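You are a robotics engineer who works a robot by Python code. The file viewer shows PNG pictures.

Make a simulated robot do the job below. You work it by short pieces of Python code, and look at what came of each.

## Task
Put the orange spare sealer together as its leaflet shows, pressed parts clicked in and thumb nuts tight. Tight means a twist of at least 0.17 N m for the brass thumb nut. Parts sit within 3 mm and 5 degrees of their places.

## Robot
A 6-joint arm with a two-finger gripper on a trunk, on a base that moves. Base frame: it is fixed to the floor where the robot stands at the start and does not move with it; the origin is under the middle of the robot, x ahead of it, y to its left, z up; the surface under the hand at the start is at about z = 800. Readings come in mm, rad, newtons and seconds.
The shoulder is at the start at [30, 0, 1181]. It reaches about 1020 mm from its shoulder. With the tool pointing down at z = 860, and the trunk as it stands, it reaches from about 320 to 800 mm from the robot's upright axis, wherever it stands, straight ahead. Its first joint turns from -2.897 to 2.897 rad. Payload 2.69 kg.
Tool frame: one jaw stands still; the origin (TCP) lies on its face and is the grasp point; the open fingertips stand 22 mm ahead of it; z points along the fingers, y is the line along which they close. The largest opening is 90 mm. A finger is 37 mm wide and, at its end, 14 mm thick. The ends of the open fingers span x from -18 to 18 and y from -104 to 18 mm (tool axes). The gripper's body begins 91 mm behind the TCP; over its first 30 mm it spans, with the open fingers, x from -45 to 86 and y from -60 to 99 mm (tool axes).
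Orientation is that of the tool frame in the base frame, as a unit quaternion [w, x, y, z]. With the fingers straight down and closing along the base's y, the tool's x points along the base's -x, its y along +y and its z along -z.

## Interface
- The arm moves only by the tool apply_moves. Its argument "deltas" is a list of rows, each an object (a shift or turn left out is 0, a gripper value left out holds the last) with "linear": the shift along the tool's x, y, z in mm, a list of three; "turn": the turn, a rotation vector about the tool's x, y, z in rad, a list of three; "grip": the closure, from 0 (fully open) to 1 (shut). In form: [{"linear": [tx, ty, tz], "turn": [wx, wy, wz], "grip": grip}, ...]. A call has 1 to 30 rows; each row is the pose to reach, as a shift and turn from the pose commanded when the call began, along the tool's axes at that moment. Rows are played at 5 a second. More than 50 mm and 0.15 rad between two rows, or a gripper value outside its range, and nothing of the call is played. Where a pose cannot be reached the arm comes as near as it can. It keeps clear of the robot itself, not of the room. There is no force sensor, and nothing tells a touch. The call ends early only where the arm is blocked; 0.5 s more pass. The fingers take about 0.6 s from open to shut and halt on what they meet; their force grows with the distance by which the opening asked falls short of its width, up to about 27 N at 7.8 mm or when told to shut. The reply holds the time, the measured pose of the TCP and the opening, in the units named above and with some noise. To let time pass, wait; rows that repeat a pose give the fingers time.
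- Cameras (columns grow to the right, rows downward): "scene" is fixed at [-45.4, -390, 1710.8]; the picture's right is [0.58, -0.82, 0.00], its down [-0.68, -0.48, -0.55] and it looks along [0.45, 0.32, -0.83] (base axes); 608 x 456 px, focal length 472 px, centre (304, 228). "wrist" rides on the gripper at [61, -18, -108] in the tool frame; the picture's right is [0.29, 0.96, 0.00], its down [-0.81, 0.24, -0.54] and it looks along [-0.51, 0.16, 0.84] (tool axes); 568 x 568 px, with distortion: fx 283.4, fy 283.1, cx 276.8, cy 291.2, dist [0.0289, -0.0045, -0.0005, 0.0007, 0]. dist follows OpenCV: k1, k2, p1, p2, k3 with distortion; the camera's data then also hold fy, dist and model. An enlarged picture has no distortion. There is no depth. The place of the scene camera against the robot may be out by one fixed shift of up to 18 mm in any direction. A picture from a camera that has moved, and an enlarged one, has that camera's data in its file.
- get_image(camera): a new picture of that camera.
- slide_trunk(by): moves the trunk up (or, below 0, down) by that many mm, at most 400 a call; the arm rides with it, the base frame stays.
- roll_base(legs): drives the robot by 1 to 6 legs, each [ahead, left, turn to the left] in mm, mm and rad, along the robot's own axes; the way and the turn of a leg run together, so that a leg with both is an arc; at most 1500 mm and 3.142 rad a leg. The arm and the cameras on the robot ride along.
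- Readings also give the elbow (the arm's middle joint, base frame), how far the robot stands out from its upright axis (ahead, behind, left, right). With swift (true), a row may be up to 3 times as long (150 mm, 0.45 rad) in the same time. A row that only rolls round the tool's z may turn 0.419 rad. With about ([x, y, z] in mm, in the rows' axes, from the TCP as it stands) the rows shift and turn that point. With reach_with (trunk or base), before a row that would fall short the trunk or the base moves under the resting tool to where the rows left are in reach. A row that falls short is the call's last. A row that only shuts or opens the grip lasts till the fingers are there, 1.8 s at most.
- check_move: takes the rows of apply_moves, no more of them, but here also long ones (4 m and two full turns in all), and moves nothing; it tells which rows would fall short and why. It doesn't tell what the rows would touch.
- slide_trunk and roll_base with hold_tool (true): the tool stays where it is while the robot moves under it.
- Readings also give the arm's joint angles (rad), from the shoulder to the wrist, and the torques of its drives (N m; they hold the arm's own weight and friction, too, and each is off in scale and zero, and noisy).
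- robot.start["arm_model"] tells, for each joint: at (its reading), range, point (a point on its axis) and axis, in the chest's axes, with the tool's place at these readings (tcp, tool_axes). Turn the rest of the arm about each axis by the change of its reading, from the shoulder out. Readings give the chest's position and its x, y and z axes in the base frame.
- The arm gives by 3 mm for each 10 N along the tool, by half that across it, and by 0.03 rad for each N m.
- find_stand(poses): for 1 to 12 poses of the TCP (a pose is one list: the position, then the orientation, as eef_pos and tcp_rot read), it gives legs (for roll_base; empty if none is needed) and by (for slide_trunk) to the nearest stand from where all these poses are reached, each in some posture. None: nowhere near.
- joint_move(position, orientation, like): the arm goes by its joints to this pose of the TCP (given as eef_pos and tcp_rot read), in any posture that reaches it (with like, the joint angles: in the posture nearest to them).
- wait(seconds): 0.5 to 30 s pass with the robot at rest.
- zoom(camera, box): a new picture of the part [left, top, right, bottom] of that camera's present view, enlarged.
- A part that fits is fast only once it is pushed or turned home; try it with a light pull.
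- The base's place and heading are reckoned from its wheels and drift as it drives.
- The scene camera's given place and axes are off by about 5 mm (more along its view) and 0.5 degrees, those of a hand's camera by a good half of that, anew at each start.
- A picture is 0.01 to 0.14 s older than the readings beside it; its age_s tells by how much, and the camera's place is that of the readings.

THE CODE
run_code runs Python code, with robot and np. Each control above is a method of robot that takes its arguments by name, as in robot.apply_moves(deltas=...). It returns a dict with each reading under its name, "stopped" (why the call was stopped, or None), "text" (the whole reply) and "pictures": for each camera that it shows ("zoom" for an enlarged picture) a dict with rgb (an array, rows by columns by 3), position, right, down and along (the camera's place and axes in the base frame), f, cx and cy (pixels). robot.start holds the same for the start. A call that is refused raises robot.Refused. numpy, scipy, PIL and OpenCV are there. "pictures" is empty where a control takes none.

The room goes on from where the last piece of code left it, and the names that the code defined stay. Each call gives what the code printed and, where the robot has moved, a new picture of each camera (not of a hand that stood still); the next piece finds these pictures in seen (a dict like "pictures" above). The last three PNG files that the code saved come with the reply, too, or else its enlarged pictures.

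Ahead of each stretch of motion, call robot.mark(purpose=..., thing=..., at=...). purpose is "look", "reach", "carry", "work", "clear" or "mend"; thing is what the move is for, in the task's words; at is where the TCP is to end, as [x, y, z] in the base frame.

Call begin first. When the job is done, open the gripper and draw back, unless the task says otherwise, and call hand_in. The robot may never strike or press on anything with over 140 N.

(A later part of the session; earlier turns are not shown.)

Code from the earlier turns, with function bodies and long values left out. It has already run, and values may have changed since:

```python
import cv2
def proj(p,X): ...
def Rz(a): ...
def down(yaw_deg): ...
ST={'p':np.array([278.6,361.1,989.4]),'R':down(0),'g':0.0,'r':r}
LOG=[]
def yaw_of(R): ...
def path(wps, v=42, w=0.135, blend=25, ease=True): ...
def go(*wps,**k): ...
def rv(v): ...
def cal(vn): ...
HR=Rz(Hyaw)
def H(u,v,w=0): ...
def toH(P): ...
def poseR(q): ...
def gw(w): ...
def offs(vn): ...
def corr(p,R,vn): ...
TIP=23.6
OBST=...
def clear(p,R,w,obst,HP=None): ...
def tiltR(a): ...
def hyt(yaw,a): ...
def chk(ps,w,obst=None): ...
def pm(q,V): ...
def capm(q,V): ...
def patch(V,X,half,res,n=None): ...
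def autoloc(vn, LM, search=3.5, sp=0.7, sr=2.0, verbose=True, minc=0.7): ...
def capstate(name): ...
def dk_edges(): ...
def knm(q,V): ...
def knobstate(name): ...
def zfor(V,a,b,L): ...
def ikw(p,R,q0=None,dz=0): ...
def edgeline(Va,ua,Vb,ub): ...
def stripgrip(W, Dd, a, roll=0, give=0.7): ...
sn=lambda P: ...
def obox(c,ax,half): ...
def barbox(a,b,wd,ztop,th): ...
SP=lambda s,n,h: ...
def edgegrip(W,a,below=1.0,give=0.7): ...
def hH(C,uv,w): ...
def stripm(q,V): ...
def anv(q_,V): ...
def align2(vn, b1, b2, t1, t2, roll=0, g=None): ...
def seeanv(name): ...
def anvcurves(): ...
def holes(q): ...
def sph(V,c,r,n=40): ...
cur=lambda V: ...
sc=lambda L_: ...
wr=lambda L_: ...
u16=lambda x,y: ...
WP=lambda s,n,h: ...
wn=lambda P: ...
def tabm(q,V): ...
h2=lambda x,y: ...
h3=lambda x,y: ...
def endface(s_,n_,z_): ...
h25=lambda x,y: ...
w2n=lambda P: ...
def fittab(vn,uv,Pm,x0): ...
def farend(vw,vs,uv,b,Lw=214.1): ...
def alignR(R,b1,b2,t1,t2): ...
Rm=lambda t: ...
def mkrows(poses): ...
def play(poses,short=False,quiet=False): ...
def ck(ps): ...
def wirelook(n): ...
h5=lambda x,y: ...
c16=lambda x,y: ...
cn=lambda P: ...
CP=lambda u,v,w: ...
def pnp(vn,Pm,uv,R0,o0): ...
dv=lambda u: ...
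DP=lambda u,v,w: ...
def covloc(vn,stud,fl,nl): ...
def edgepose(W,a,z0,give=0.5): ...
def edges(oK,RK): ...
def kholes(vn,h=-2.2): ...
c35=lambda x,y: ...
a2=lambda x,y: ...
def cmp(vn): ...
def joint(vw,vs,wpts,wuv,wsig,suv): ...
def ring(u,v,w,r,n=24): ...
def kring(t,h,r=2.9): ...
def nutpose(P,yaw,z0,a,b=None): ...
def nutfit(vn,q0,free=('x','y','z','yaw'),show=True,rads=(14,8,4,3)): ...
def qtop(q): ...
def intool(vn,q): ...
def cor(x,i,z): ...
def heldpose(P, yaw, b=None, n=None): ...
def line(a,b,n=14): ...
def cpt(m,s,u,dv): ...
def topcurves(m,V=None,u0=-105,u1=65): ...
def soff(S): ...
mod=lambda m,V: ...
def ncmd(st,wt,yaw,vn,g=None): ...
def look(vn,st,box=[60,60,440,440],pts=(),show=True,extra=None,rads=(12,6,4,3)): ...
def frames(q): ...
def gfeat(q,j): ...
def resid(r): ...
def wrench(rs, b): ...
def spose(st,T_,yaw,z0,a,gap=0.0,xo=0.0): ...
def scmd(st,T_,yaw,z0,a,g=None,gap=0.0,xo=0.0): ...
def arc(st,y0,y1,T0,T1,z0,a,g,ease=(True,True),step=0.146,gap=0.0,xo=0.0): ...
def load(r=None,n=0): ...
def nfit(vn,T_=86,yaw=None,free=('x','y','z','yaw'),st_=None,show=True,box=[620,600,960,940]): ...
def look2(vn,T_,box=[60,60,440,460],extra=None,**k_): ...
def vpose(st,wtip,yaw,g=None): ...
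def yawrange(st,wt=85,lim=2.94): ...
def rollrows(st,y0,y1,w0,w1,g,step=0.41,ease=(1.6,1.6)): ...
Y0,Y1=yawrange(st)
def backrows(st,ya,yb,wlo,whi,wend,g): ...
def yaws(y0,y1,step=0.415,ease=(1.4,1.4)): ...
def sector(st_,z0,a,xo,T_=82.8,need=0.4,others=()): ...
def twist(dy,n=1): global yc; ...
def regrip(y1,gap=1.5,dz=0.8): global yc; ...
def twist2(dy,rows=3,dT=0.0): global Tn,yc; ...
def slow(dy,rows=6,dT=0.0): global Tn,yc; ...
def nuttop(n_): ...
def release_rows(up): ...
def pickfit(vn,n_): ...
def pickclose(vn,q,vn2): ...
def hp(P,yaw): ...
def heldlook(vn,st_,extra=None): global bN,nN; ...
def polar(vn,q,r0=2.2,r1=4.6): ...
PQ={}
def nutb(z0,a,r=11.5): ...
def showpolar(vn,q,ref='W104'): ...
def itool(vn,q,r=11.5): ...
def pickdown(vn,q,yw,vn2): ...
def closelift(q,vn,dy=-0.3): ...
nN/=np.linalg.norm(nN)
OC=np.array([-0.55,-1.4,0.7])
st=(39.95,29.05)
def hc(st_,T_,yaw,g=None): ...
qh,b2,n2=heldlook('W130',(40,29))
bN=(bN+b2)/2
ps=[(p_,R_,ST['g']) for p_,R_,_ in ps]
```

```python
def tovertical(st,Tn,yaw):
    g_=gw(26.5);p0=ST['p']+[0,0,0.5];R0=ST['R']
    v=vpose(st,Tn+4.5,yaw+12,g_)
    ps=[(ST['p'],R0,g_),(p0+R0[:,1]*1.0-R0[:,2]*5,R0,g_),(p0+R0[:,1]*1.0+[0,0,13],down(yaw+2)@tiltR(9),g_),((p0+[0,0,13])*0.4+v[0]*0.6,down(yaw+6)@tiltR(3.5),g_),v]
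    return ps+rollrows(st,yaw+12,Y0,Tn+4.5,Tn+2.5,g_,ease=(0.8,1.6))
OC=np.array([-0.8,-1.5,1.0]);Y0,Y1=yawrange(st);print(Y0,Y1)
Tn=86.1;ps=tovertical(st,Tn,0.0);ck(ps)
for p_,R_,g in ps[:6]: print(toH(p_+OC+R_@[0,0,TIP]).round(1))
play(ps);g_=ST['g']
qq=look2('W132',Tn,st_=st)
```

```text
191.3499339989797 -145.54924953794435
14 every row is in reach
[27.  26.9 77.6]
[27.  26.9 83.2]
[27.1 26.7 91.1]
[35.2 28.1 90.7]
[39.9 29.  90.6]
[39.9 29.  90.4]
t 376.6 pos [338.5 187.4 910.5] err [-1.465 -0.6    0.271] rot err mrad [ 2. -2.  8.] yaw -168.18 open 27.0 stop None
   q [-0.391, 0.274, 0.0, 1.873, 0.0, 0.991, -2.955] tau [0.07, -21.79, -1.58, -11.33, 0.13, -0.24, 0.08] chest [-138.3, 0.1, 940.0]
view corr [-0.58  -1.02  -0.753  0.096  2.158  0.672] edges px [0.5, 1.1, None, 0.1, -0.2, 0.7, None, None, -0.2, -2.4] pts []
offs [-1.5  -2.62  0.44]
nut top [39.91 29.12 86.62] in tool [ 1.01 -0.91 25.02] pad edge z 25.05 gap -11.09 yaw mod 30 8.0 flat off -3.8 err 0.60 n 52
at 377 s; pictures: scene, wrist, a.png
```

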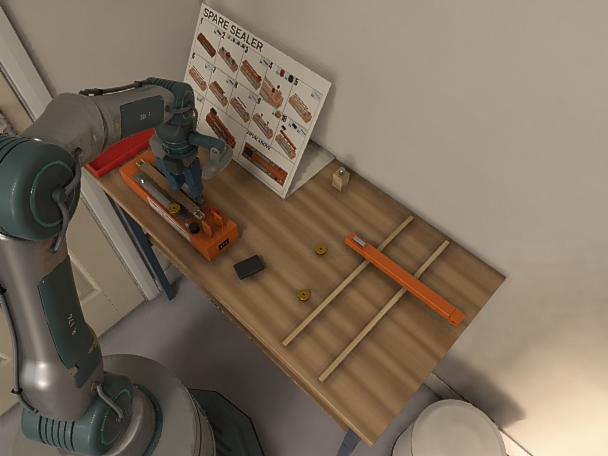

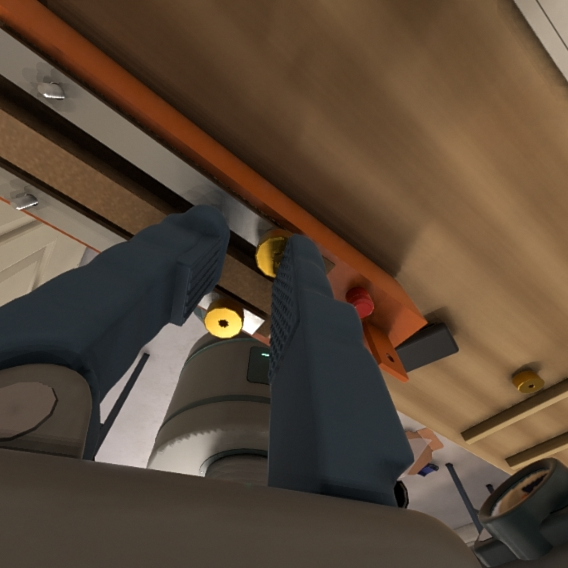

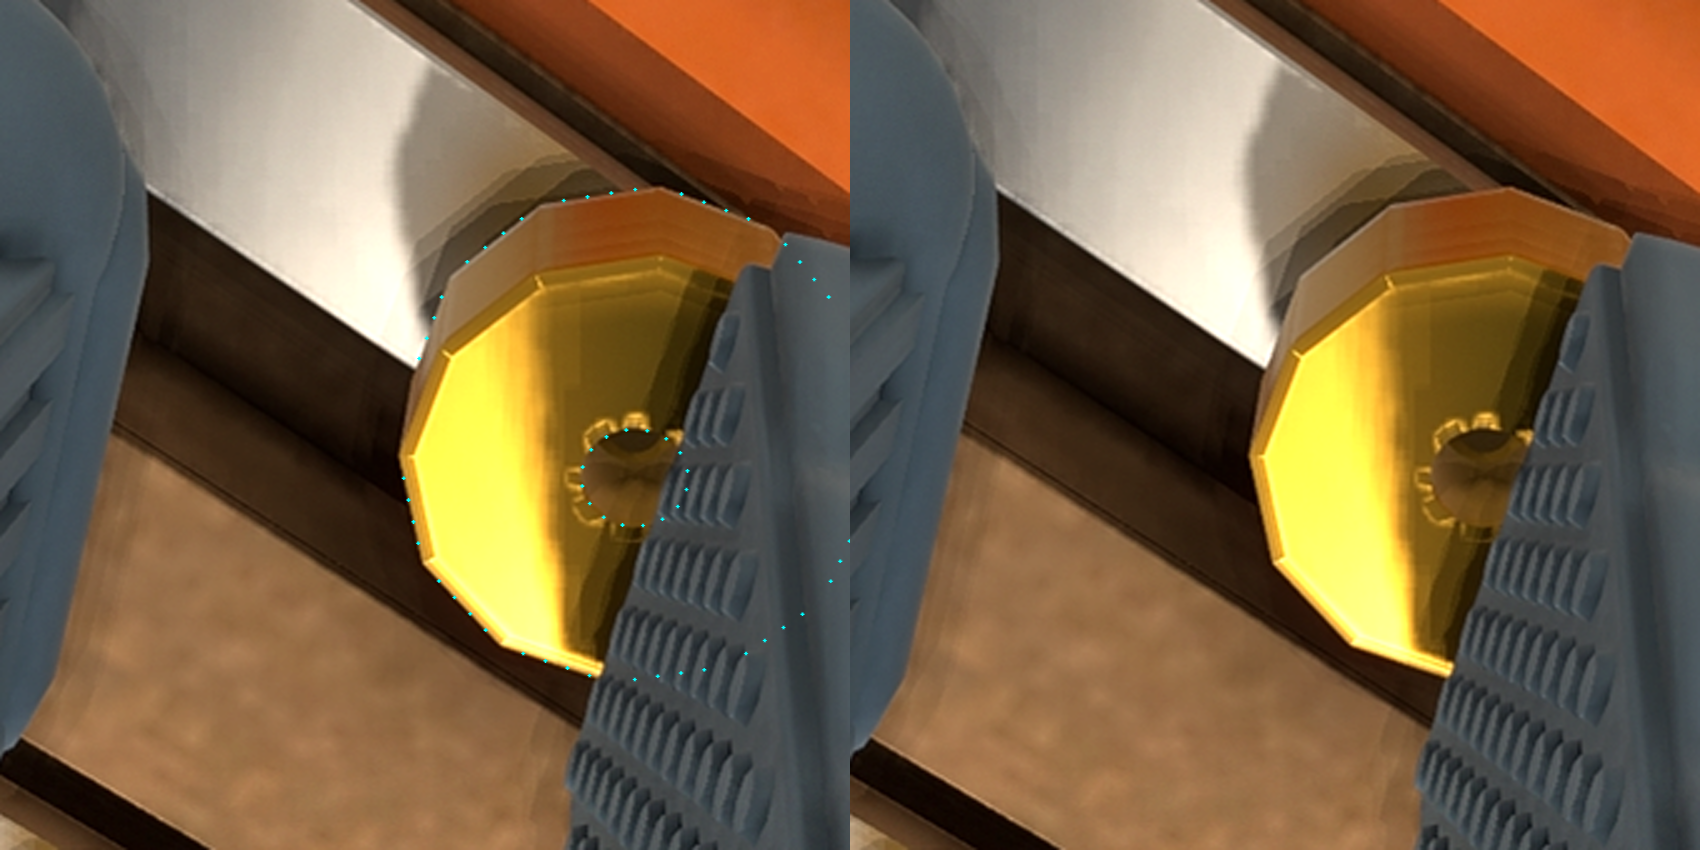

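```python
OC=np.array([-1.3,-2.2,0.7]);TH=135.0;ny=qq['yaw']
def stroke(Tn,ya,yb,vn,press=4.0):
    global TH,ny
    drop=0.85*(ya-yb)/360
    play([vpose(st,Tn-press*0.8,ya,g_)]+rollrows(st,ya,yb,Tn-press,Tn-press-drop,g_,ease=(2,1.6)),quiet=True);load()
    q_=look2(vn,Tn-drop,st_=st)
    slip=((q_['yaw']-(ny-(ya-yb)))+8)%30-8;TH+=ya-yb-slip;ny=q_['yaw'];print('slip %.1f total %.0f'%(slip,TH));return Tn-drop,q_
def back(Tn,ya,yb,press=4.0): play(backrows(st,ya,yb,Tn-press,Tn+3.2,Tn+2.4,g_),quiet=True)
Tn=86.3
Tn,qq=stroke(Tn,Y0,Y1,'W133')
back(Tn,Y1,Y0);Tn,qq=stroke(Tn,Y0,Y1,'W134')
back(Tn,Y1,Y0);Tn,qq=stroke(Tn,Y0,Y1,'W135')
```

```text
force (u,v,w) [2.6 1.5 8.9] twist 0.001 J7 -0.004
view corr [0.558 0.442 0.009 1.481 2.513 1.681] edges px [0.5, 0.9, None, -0.2, -0.1, 0.8, None, 0.2, -0.3, -1.8] pts []
offs [-0.09 -2.49  3.91]
nut top [39.65 29.1  86.31] in tool [-0.57 -1.13 22.  ] pad edge z 22.01 gap -10.87 yaw mod 30 28.4 flat off -6.3 err 0.86 n 55
slip -2.7 total 475
force (u,v,w) [1.3 2.4 8.8] twist 0.078 J7 0.056
view corr [ 0.349  0.036 -0.065  1.656  1.977  4.369] edges px [0.4, 0.8, None, -0.2, -0.1, 0.8, None, 0.7, -0.1, -1.6] pts []
offs [-0.07 -3.08  3.82]
nut top [39.9  29.05 85.49] in tool [-0.55 -1.38 21.94] pad edge z 22.00 gap -10.62 yaw mod 30 10.4 flat off 5.6 err 0.90 n 53
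slip 18.8 total 793
force (u,v,w) [2.1 0.6 9. ] twist 0.004 J7 -0.004
view corr [ 0.243 -0.158  0.495  1.339  2.972  1.848] edges px [0.4, 0.9, None, -0.0, 0.1, 0.8, None, 0.0, 0.1, -1.9] pts []
offs [ 0.16 -2.42  4.  ]
nut top [39.63 29.13 84.94] in tool [-0.72 -1.17 21.88] pad edge z 21.92 gap -10.83 yaw mod 30 21.2 flat off -13.7 err 0.98 n 53
slip 17.7 total 1112
at 396 s; pictures: scene, wrist, a.png
```

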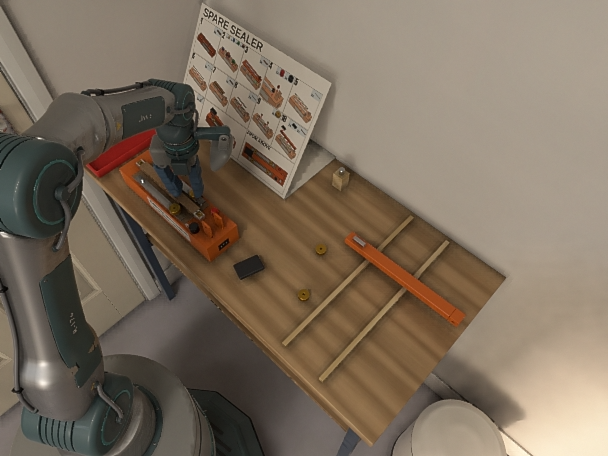

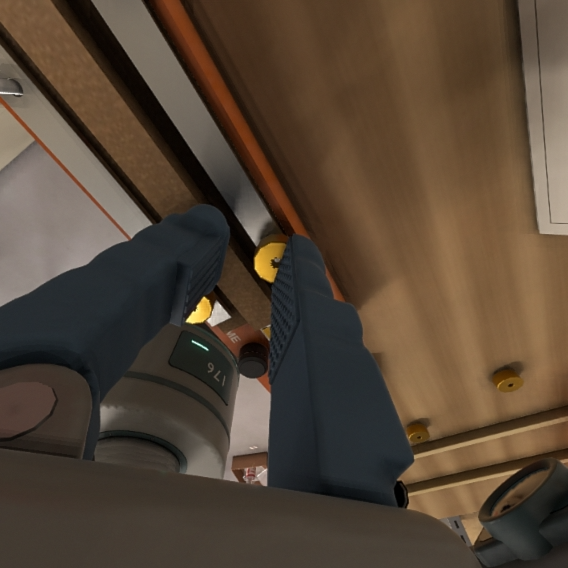

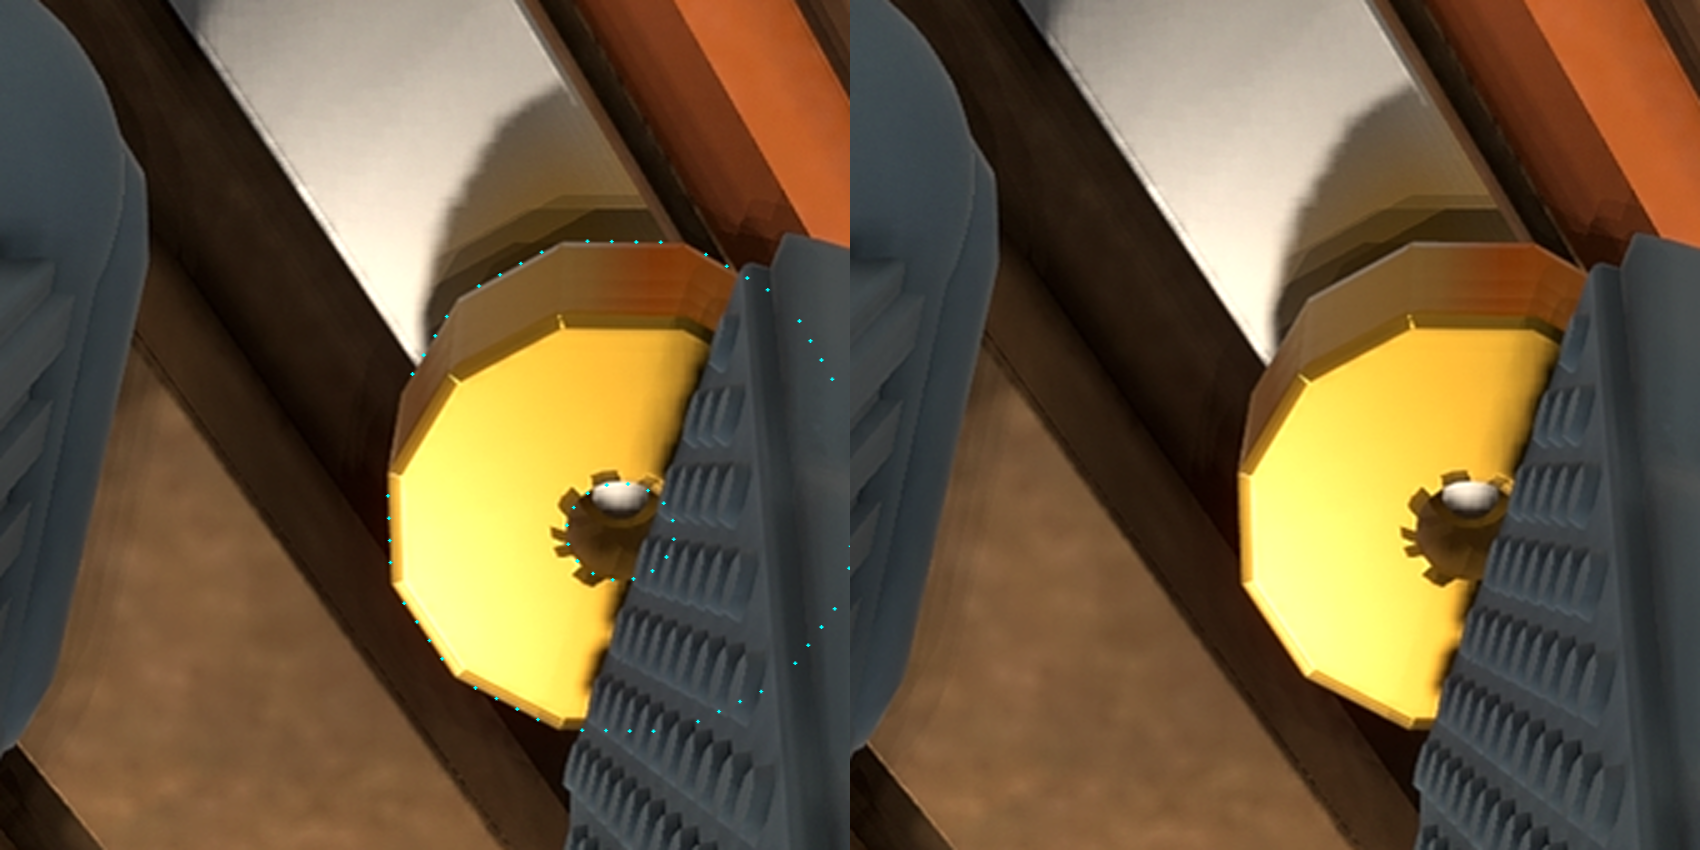

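```python
TABS=[(33,58),(73,100),(115,130),(134,148),(166,192),(226,238),(256,282),(316,328),(346,369)]
TPL=np.zeros(720)
for a_,b_ in TABS: TPL[np.arange(2*a_,2*b_)%720]=1
def absyaw(vn,q,verbose=True):
    C=cal(vn);th=np.radians(np.arange(0,360,0.5));R0=poseR(q)@Rz(np.radians(-q['yaw']))
    def band(r0,r1):
        rr=np.linspace(r0,r1,5);P=qtop(q)+(rr[:,None,None]*np.stack([np.cos(th),np.sin(th),0*th],-1)[None])@R0.T
        uv=proj(C,P).astype(np.float32);im=cv2.remap(C['rgb'].astype(np.float32),uv[...,0],uv[...,1],cv2.INTER_LINEAR)
        return np.log(im.sum(-1)+10).mean(0),(im[...,0]>1.6*im[...,2]).all(0)
    a,m1=band(3.08,3.35);b,m2=band(3.8,4.1);m=m1&m2
    d=np.clip(np.abs(a-b),0,0.12);sc=[]
    for k_ in range(12):
        y_=q['yaw']%30+30*k_;t=np.roll(TPL,int(round(2*y_)));sc.append((np.corrcoef(d[m],t[m])[0,1],y_))
    sc.sort(reverse=True)
    if verbose: print(vn,'abs yaw %.1f'%sc[0][1],'scores',[(round(float(s_),2),round(y_)) for s_,y_ in sc[:3]])
    return sc[0][1]
for vn in ['W101','W104','W111','W116','W122','W123']: absyaw(vn,PQ[vn])
for vn,T_ in [('W131',86.3),('W132',86.4),('W133',85.8),('W134',85.2),('W135',84.6)]: PQ[vn]=nfit(vn,T_,show=False,st_=st);absyaw(vn,PQ[vn])
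```

```text
W101 abs yaw 211.6 scores [(0.65, 212), (0.45, 302), (0.44, 122)]
W104 abs yaw 237.1 scores [(0.74, 237), (0.58, 327), (0.53, 57)]
W111 abs yaw 241.7 scores [(0.57, 242), (0.31, 152), (0.3, 332)]
W116 abs yaw 336.5 scores [(0.11, 337), (0.1, 247), (0.06, 277)]
W122 abs yaw 281.5 scores [(0.26, 282), (0.25, 312), (0.24, 222)]
W123 abs yaw 49.9 scores [(0.31, 50), (0.31, 320), (0.3, 140)]
nut top [40.35 28.23 86.46] in tool [ -0.11 -11.28  12.68] pad edge z 15.11 gap -0.47 yaw mod 30 8.0 flat off 7.8 err 1.00 n 56
W131 abs yaw 338.0 scores [(0.29, 338), (0.26, 68), (0.21, 248)]
nut top [39.91 29.12 86.62] in tool [ 1.01 -0.92 25.02] pad edge z 25.05 gap -11.08 yaw mod 30 8.0 flat off -3.7 err 0.62 n 52
W132 abs yaw 308.0 scores [(0.21, 308), (0.1, 218), (0.06, 128)]
nut top [39.65 29.1  86.32] in tool [-0.57 -1.13 21.99] pad edge z 22.00 gap -10.87 yaw mod 30 28.5 flat off -6.2 err 0.85 n 55
W133 abs yaw 238.5 scores [(0.8, 238), (0.69, 148), (0.62, 328)]
nut top [39.91 29.05 85.48] in tool [-0.56 -1.38 21.95] pad edge z 22.01 gap -10.62 yaw mod 30 10.4 flat off 5.6 err 0.88 n 53
W134 abs yaw 310.4 scores [(0.74, 310), (0.64, 220), (0.52, 40)]
nut top [39.65 29.12 84.88] in tool [-0.74 -1.16 21.94] pad edge z 21.98 gap -10.84 yaw mod 30 21.1 flat off -13.8 err 0.98 n 53
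W135 abs yaw 21.1 scores [(0.71, 21), (0.62, 111), (0.54, 201)]
at 396 s; pictures: none, as the robot has not moved
```

```python
TH=992.0;ay=21.1
def vpose(st,wtip,yaw,g=None): R_=down(yaw);return H(*st,wtip+TIP)-OC-R_[:,1]*0.4,R_,g
def stroke(Tn,ya,yb,vn,press=4.8):
    global TH,ay
    drop=0.85*(ya-yb)/360
    play([vpose(st,Tn-press*0.8,ya,g_)]+rollrows(st,ya,yb,Tn-press,Tn-press-drop,g_,ease=(2,1.6)),quiet=True);load()
    q_=look2(vn,Tn-drop,st_=st);PQ[vn]=q_;a_=absyaw(vn,q_)
    slip=((a_-(ay-(ya-yb)))+15)%360-15;TH+=ya-yb-slip;ay=a_;print('slip %.1f total %.0f'%(slip,TH));return Tn-drop,q_
Tn=84.2
back(Tn,Y1,Y0,4.3);OC=np.array([-0.1,-2.6,0.7]);Tn,qq=stroke(Tn,Y0,Y1,'W136')
```

```text
force (u,v,w) [ 1.8  2.7 12.2] twist 0.011 J7 -0.004
view corr [ 0.827 -0.444  0.61   1.528  1.483  1.945] edges px [0.6, 0.9, None, -0.3, -0.3, 0.7, None, 1.2, -0.2, -1.2] pts []
offs [ 0.44 -2.55  4.69]
nut top [39.68 29.11 84.43] in tool [-0.29 -0.1  21.76] pad edge z 21.82 gap -11.90 yaw mod 30 1.1 flat off -3.7 err 0.78 n 49
W136 abs yaw 61.1 scores [(0.73, 61), (0.57, 151), (0.55, 241)]
slip 16.8 total 1312
at 404 s; pictures: scene, wrist, a.png
```

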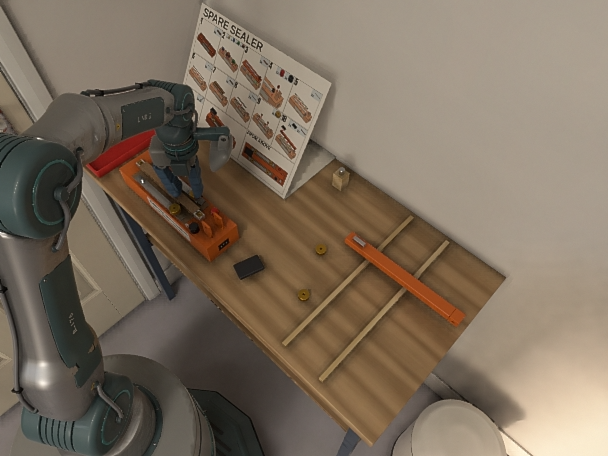

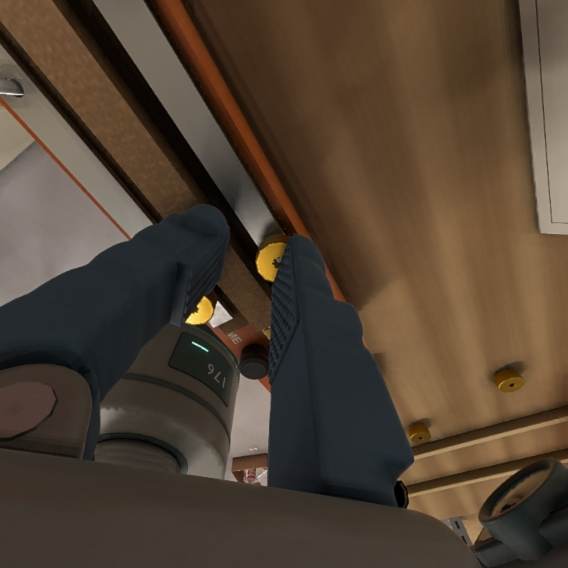

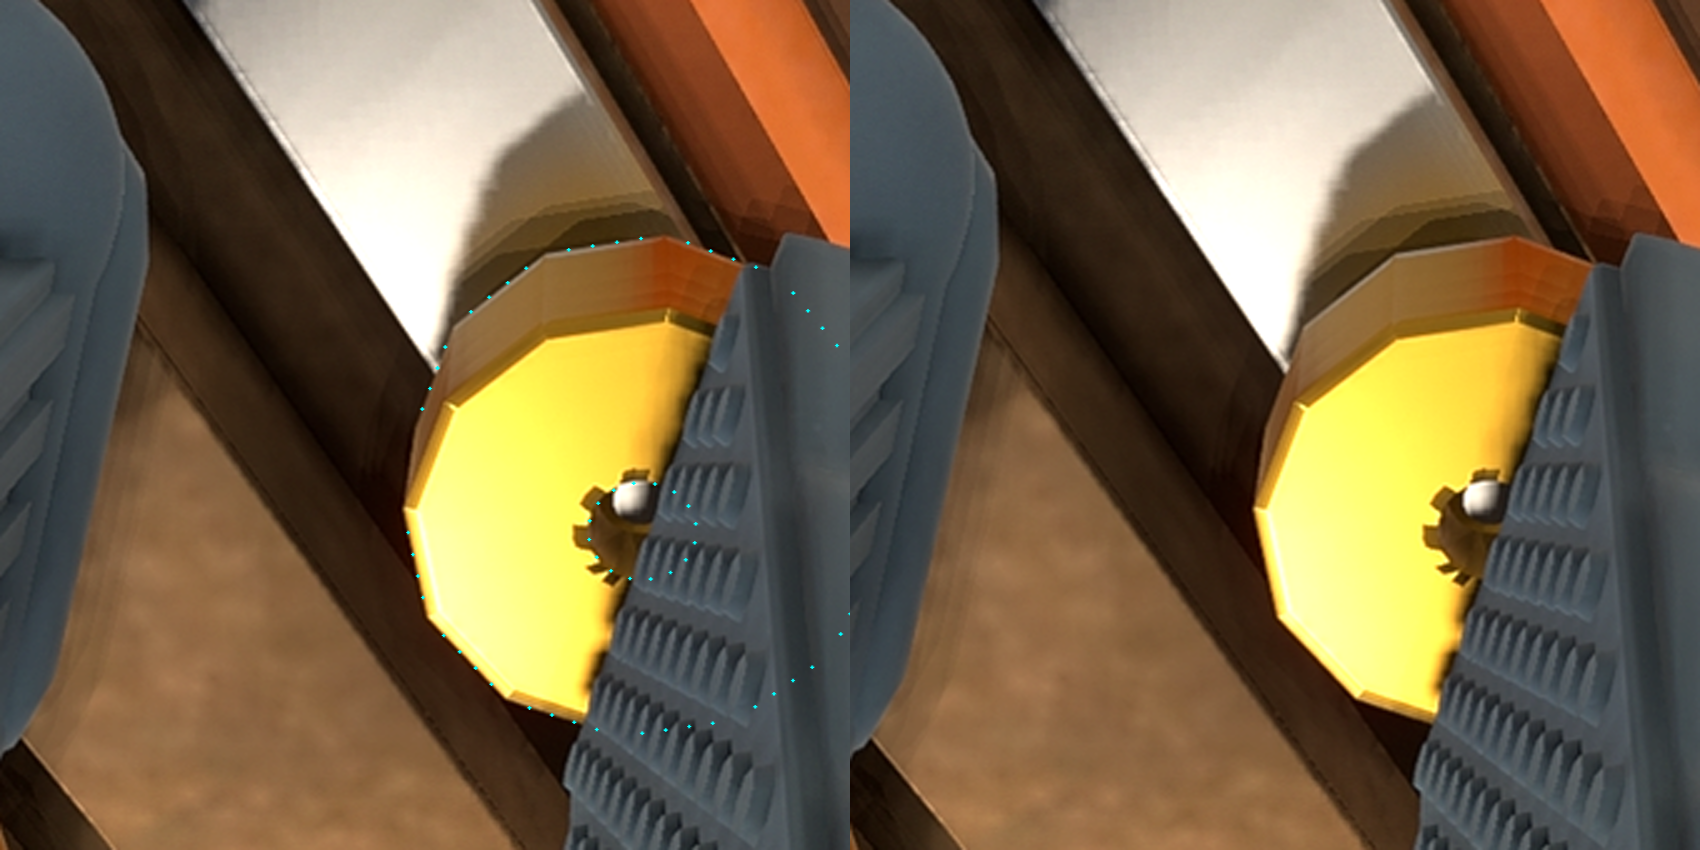

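```python
Tn=83.5
back(Tn,Y1,Y0,4.8);Tn,qq=stroke(Tn,Y0,50,'W137')
```

```text
force (u,v,w) [ 2.8  1.6 11.1] twist -0.000 J7 -0.023
view corr [-0.776  0.371 -1.084 -1.05  -0.144  1.275] edges px [-0.4, 0.3, 0.0, 0.5, -1.3, 0.5, None, -0.6, -0.0, -1.0] pts []
offs [-0.31 -2.52  4.1 ]
nut top [40.32 28.56 83.14] in tool [ 0.6   0.39 22.23] pad edge z 22.29 gap -12.39 yaw mod 30 28.3 flat off 7.8 err 0.96 n 50
W137 abs yaw 358.3 scores [(0.24, 358), (0.1, 88), (-0.01, 268)]
slip 78.6 total 1375
at 410 s; pictures: scene, wrist, a.png
```

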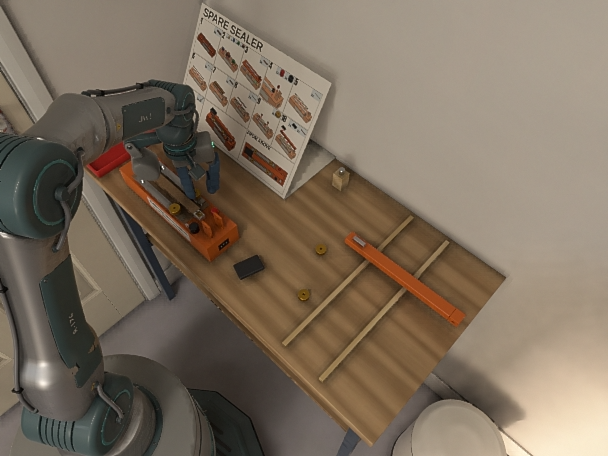

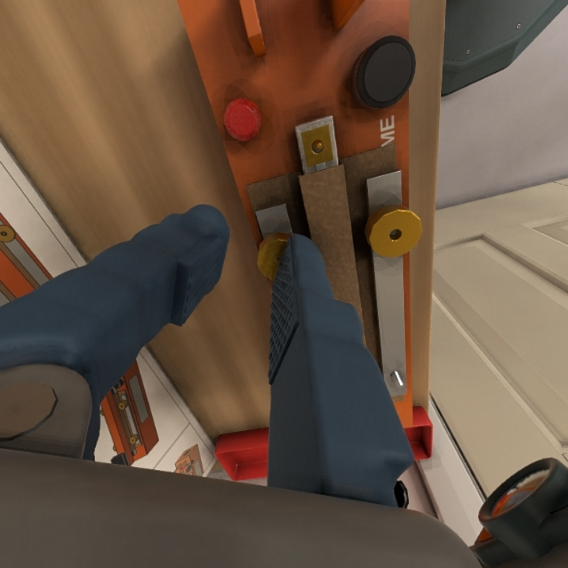

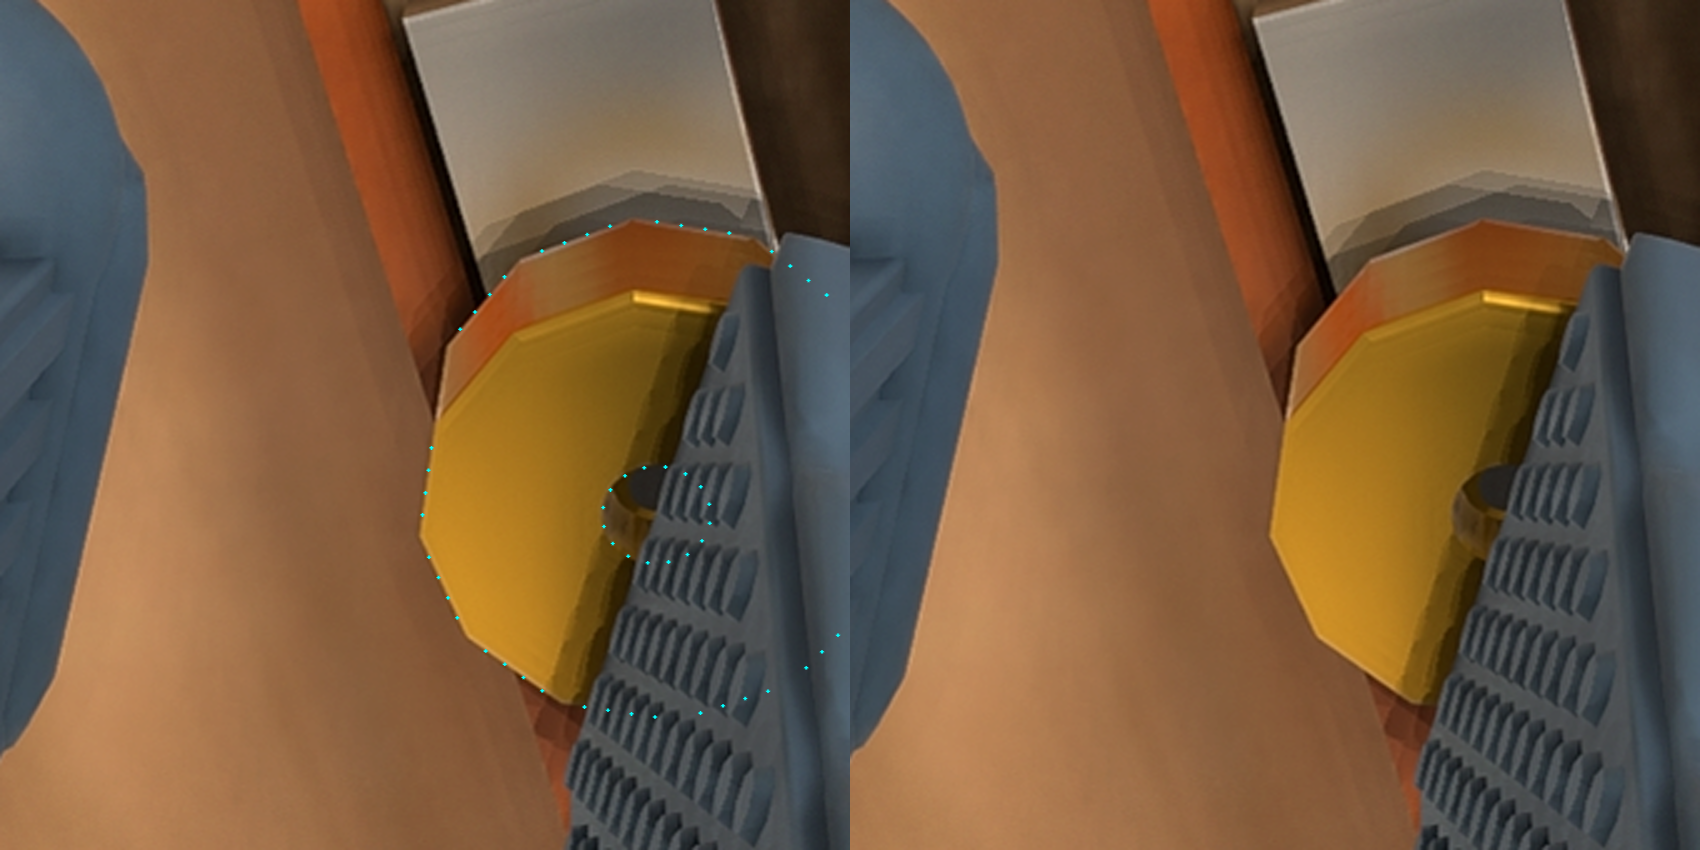

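```python
import inspect
for i,(p_,R_,g__,r_) in list(enumerate(LOG))[-62:]:
    tilt=np.degrees(np.arccos(-R_[2,2]))
    print(i,'t %.1f'%r_['time'] if 'time' in r_ else '',toH(p_).round(1),'yaw %.1f tilt %.1f'%(yaw_of(R_),tilt),'g %.1f'%(90*(1-g__)),'open %.1f'%r_['opening'],'J7 %.2f'%r_['joint angles'][6])
print(list(OBST.keys()))
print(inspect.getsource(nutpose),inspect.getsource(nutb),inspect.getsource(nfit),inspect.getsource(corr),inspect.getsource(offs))
```

```text
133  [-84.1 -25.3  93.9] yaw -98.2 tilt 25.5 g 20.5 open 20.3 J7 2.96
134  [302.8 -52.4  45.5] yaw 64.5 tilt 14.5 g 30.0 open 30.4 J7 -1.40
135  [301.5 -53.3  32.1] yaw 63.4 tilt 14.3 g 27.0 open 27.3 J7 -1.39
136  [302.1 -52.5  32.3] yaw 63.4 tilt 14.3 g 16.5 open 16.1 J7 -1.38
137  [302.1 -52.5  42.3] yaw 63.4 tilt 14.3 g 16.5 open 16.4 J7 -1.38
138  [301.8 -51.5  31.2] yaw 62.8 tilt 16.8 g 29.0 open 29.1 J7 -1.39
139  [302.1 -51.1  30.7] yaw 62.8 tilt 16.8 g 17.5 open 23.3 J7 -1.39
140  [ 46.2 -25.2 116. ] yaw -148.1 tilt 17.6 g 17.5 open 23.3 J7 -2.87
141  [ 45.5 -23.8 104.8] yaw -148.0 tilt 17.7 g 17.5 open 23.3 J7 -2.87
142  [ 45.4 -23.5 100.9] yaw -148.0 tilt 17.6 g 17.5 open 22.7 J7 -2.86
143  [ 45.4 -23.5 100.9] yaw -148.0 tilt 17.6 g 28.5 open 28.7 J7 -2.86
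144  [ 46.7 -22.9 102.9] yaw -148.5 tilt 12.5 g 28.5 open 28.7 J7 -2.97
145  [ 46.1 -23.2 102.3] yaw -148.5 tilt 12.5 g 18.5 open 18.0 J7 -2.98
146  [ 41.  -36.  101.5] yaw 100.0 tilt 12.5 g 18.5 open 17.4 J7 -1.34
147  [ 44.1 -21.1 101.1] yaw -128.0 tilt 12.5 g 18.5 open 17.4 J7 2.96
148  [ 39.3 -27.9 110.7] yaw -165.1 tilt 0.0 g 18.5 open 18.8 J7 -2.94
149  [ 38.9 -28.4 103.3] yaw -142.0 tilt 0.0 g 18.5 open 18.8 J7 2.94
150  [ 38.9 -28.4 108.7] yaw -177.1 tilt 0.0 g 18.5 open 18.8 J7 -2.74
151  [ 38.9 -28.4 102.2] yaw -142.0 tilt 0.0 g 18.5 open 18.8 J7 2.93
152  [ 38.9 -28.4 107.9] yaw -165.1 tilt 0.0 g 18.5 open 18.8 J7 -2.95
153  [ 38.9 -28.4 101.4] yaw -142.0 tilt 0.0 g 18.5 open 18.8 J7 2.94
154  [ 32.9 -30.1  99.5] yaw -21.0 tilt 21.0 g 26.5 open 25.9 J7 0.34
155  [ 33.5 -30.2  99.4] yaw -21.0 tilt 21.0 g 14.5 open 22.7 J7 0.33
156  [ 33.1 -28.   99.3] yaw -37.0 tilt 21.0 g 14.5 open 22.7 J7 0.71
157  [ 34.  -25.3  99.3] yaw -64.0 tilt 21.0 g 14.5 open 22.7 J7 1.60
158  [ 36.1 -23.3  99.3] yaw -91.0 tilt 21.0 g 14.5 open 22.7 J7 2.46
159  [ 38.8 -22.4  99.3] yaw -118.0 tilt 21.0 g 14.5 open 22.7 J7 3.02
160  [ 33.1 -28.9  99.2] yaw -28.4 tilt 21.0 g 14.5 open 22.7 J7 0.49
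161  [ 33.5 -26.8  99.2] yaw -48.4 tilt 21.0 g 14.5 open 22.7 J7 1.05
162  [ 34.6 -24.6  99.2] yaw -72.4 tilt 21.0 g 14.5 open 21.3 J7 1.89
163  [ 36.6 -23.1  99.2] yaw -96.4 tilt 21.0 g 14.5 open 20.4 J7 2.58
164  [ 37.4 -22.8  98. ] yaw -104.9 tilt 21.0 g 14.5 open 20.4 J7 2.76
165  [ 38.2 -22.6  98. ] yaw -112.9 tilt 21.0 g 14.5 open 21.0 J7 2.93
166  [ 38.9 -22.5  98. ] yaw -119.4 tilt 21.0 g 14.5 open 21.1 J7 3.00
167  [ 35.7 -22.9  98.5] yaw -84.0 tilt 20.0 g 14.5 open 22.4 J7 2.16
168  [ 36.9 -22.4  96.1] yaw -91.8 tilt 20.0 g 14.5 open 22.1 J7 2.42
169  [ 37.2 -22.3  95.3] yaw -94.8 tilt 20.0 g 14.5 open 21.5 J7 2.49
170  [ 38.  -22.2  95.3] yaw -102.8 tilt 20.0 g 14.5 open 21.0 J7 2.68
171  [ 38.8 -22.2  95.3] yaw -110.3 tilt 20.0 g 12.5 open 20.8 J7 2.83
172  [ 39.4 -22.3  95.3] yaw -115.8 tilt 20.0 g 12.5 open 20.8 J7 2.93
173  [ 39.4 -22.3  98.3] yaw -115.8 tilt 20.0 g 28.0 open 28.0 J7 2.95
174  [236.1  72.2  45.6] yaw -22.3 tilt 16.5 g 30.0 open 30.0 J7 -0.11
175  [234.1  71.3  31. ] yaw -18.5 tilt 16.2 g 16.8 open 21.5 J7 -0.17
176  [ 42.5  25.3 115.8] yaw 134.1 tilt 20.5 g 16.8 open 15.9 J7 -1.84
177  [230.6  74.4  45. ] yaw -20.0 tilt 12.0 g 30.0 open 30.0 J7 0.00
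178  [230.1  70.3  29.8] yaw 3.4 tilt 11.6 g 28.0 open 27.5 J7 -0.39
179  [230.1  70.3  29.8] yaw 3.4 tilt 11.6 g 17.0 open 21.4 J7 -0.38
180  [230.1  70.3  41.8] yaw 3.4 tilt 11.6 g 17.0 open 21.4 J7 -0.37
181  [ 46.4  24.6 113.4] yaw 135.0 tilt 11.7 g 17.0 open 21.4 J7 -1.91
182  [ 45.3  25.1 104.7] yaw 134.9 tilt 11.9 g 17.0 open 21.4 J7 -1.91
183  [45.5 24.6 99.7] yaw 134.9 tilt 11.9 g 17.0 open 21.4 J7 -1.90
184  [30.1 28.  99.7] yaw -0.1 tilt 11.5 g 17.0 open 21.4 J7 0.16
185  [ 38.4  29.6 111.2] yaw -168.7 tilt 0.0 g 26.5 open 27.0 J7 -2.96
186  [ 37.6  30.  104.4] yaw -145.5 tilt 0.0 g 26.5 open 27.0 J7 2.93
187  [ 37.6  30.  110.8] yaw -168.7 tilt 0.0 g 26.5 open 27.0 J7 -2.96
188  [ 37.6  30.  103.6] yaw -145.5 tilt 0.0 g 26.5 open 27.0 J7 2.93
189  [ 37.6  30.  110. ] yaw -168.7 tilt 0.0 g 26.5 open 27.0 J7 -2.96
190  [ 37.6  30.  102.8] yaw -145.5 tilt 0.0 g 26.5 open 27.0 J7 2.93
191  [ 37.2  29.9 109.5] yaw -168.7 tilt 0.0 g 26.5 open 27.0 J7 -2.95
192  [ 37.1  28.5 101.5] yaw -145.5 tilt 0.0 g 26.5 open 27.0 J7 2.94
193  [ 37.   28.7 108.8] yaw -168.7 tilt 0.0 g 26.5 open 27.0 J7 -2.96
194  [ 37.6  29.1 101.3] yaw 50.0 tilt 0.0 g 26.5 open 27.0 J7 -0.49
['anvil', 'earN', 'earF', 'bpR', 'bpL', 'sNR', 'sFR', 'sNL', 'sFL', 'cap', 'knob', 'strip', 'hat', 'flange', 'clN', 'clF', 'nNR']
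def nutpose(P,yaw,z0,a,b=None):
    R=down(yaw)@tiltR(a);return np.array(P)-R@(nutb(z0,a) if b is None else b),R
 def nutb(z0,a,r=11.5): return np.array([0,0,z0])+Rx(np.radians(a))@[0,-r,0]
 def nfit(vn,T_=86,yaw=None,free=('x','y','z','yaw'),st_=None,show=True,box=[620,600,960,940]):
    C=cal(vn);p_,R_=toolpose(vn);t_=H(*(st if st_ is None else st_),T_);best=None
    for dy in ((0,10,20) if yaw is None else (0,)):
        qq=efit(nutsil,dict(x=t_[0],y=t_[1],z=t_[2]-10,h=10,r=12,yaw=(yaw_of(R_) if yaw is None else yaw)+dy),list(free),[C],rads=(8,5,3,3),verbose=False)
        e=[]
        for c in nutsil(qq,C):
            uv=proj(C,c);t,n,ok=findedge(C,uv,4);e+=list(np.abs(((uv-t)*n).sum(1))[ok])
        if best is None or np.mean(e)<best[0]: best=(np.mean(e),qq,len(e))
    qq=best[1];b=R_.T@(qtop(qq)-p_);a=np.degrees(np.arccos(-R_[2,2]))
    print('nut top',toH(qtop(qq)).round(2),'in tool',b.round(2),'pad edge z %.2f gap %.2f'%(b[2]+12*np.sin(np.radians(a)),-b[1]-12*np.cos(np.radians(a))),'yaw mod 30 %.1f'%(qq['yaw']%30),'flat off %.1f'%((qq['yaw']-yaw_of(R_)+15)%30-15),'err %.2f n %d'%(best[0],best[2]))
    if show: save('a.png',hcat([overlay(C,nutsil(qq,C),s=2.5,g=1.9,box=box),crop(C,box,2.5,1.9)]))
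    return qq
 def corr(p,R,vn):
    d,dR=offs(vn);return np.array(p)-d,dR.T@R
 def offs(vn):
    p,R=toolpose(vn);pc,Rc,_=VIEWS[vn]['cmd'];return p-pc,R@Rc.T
at 410 s; pictures: none, as the robot has not moved
```

```python
print(OC,st,Tn)
OC=np.array([-0.9,-2.1,0.8]);FZ=17.8;FA=20.0;FX=-1.0;Tn=83.1
for y_ in (96,80,60): 
    p_,R_,_=scmd(st,Tn,y_,FZ,FA,xo=FX);print(y_,toH(p_).round(1),toH(p_+OC).round(1),clear(toH(p_+OC),HR.T@R_,26.5,OBST),clear(toH(p_+OC),HR.T@R_,22,OBST))
g_=gw(26.5)
wps=[vpose(st,Tn+3.5,50,g_),scmd(st,Tn+13,72,FZ,10,g_,gap=-2,xo=FX),scmd(st,Tn+7,90,FZ,18,g_,gap=1.6,xo=FX),scmd(st,Tn+0.3,96,FZ,FA,g_,gap=1.0,xo=FX)]
ps=path(wps,v=12,w=0.135,blend=3)
ob=dict(OBST);ob['nut']=lambda Q:np.maximum(np.hypot(Q[:,0]-st[0],Q[:,1]-st[1])-11.8,np.maximum(Q[:,2]-83.1,73-Q[:,2]))
for p_,R_,_ in ps: print(toH(p_).round(1),'%.0f'%yaw_of(R_),clear(toH(p_+OC),HR.T@R_,26.5,ob))
ck(ps)
```

```text
[-0.1 -2.6  0.7] (39.95, 29.05) 83.16625710028019
96 [40.  24.6 99. ] [42.2 24.  99.8] (0.8022271147582387, 'hat') (0.8022271147582387, 'hat')
80 [38.5 24.2 99. ] [40.7 23.6 99.8] (1.5546876759053503, 'hat') (1.5546876759053503, 'hat')
60 [36.6 24.3 99. ] [38.8 23.7 99.8] (0.049782799441771886, 'hat') (0.049782799441771886, 'hat')
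[ 37.7  29.5 105. ] 50 (-0.9499692089934229, 'nut')
[ 37.9  28.9 109.9] 53 (3.927466207672296, 'nut')
[ 37.8  26.8 110.8] 60 (4.888121001837277, 'nut')
[ 37.7  24.8 111.6] 67 (5.831076356470803, 'nut')
[ 38.   23.4 111.3] 74 (5.765378735429252, 'nut')
[ 38.6  22.8 109.7] 81 (4.44801288786087, 'nut')
[ 39.5  22.5 107.5] 87 (2.642345593679977, 'nut')
[ 40.1  23.2 102.3] 94 (1.9409899185183601, 'nut')
[40.2 23.7 99.7] 96 (0.7102090811004711, 'hat')
9 every row is in reach
at 410 s; pictures: scene, wrist
```

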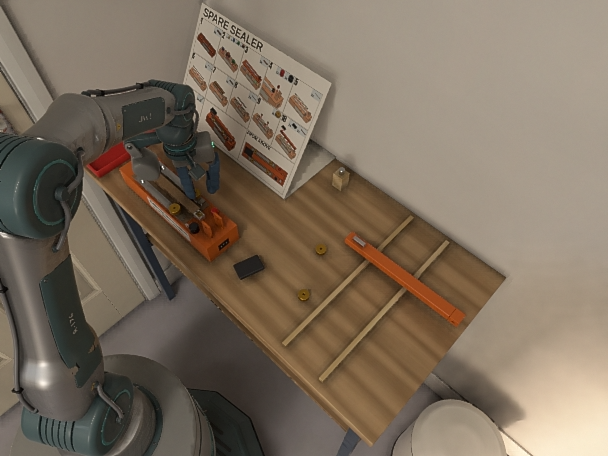

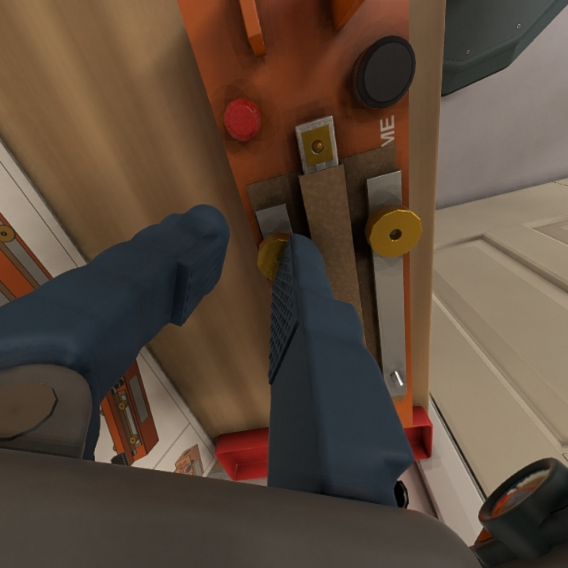

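```python
robot.mark(purpose='reach',thing='brass thumb nut',at=(ps[-1][0]+OC).tolist())
wps=[vpose(st,Tn+3.5,50,g_),scmd(st,Tn+13,72,FZ,10,g_,gap=-2,xo=FX),scmd(st,Tn+7,90,FZ,18,g_,gap=1.6,xo=FX),scmd(st,Tn+0.5,96,FZ,FA,g_,gap=0.9,xo=FX)]
play(path(wps,v=12,w=0.135,blend=3));load()
q_=look2('W200',Tn,st_=st);PQ['W200']=q_;absyaw('W200',q_);showpolar('W200',q_)
```

```text
t 412.1 pos [332.5 185.9 898.5] err [-1.447 -1.052 -0.363] rot err mrad [ 2. -2.  3.] yaw 96.19 open 27.0 stop None
   q [-0.353, 0.459, 0.0, 1.662, 0.087, 1.354, -1.356] tau [1.31, -25.76, -1.44, -11.7, -0.02, 0.34, 0.09] chest [-137.8, 1.2, 941.3]
force (u,v,w) [-0.7 -0.5  0. ] twist 0.017 J7 0.008
view corr [-0.988 -0.527  0.232  1.574  0.441 -0.921] edges px [-1.0, 0.9, -0.3, -0.1, 0.1, 1.0, -0.7, 0.5, -0.1, -1.6] pts []
offs [-1.66 -1.41  0.57]
nut top [40.35 29.27 83.61] in tool [  0.28 -12.36  13.39] pad edge z 17.48 gap 1.08 yaw mod 30 28.3 flat off -7.8 err 0.27 n 64
W200 abs yaw 178.3 scores [(0.08, 178), (0.01, 118), (0.0, 148)]
at 412 s; pictures: scene, wrist, a.png, b.png
```

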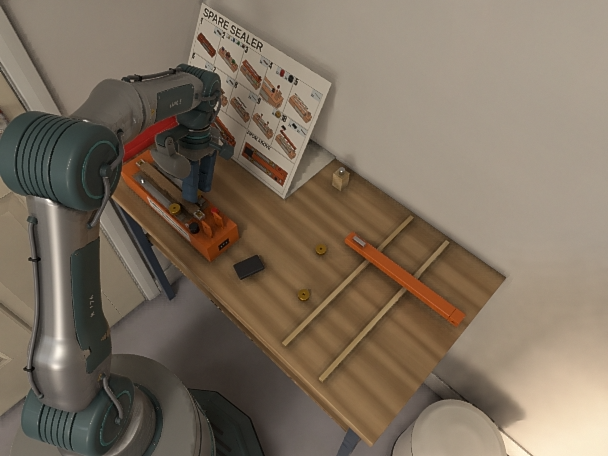

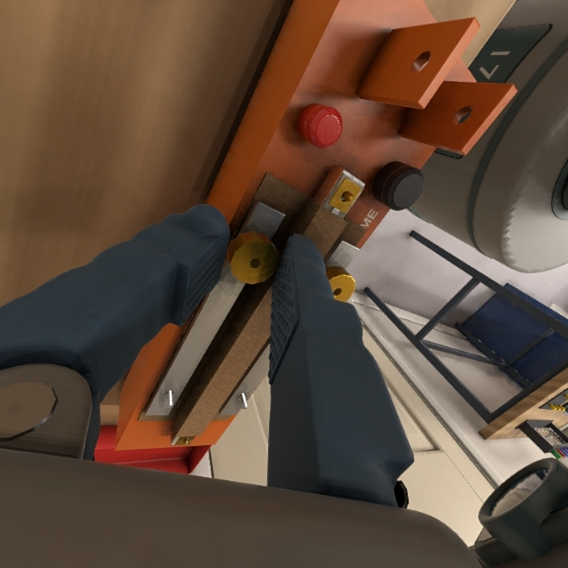

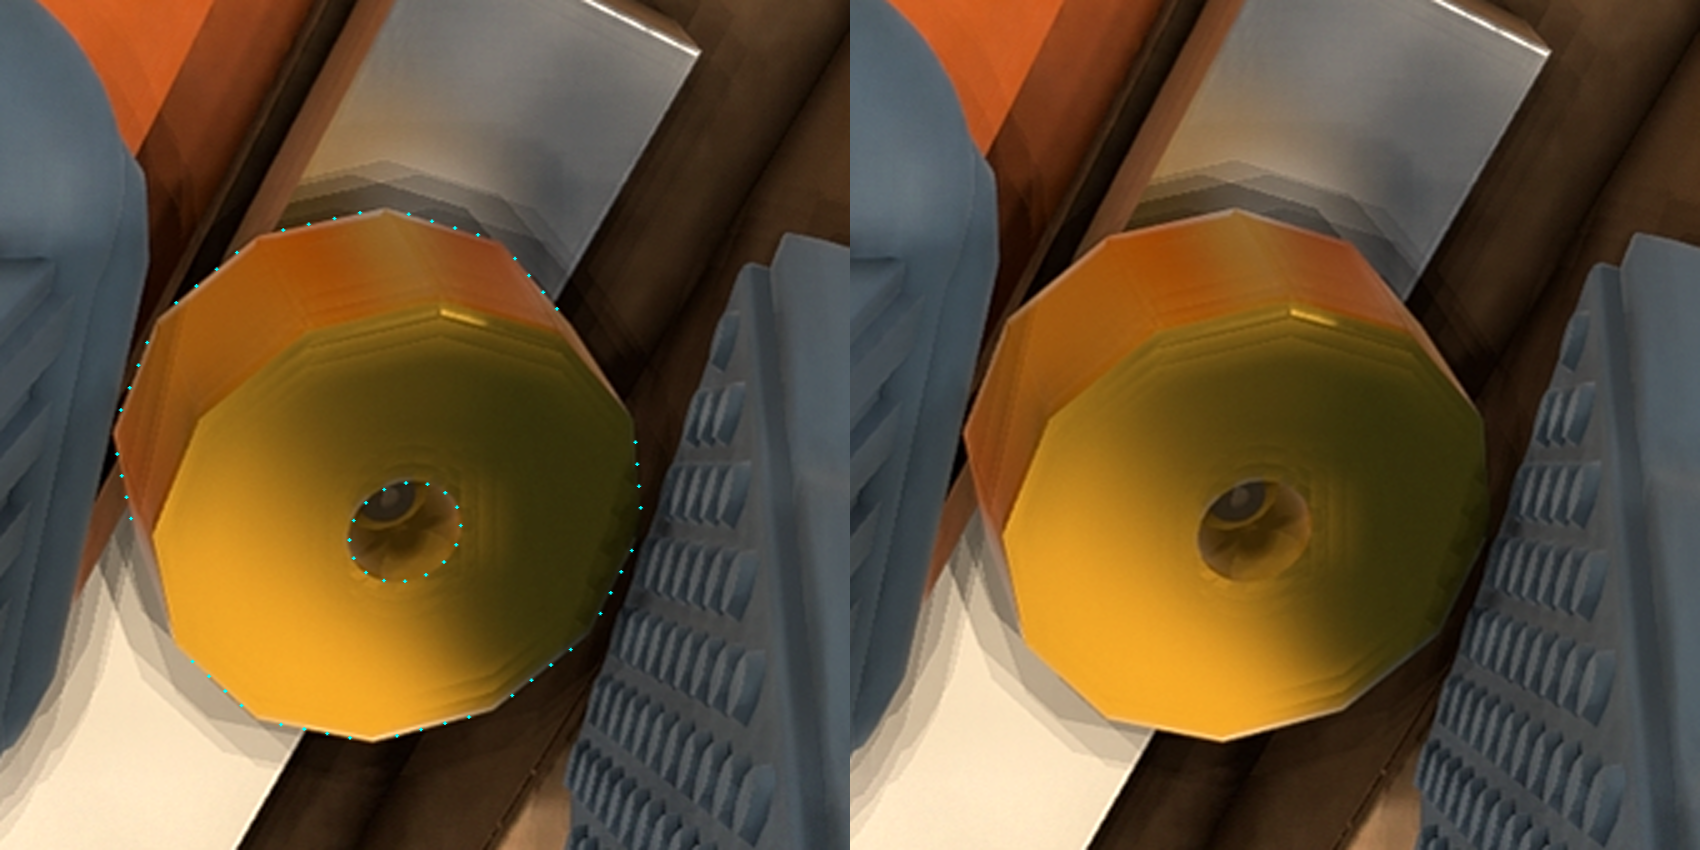

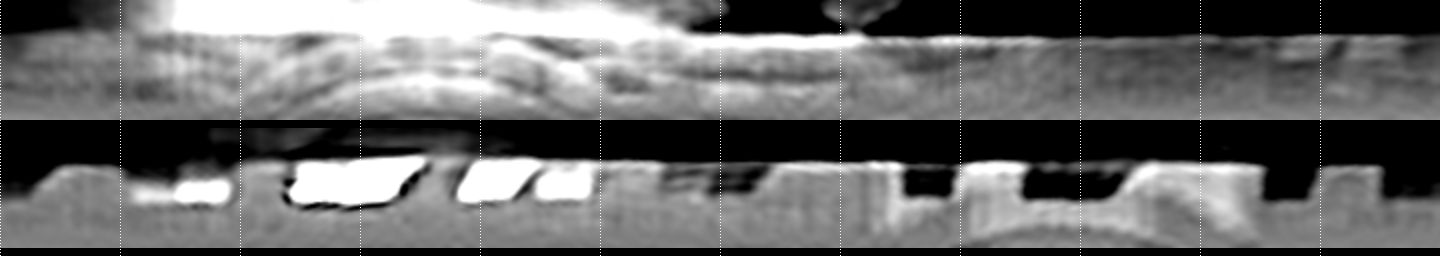

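```python
OC=np.array([-1.6,-1.35,0.45]);gF=gw(12.5);yc=96.0;Tn=83.1
robot.mark(purpose='work',thing='brass thumb nut',at=(scmd(st,Tn,62,FZ,FA,xo=FX)[0]+OC).tolist())
a_=scmd(st,Tn,yc,FZ,FA,g_,gap=-0.1,xo=FX)
print((ST['R'].T@(a_[0]-ST['p'])).round(2))
play([a_,(a_[0],a_[1],gF)],short=True);load()
```

```text
[ 0.82 -1.63 -0.07]
t 413.0 pos [333.9 184.9 898.6] err [-1.681 -1.4    0.229] rot err mrad [2. 4. 4.] yaw 96.28 open 20.9 stop None
force (u,v,w) [ 0.  -2.2  1.3] twist -0.055 J7 -0.062
at 413 s; pictures: scene, wrist
```

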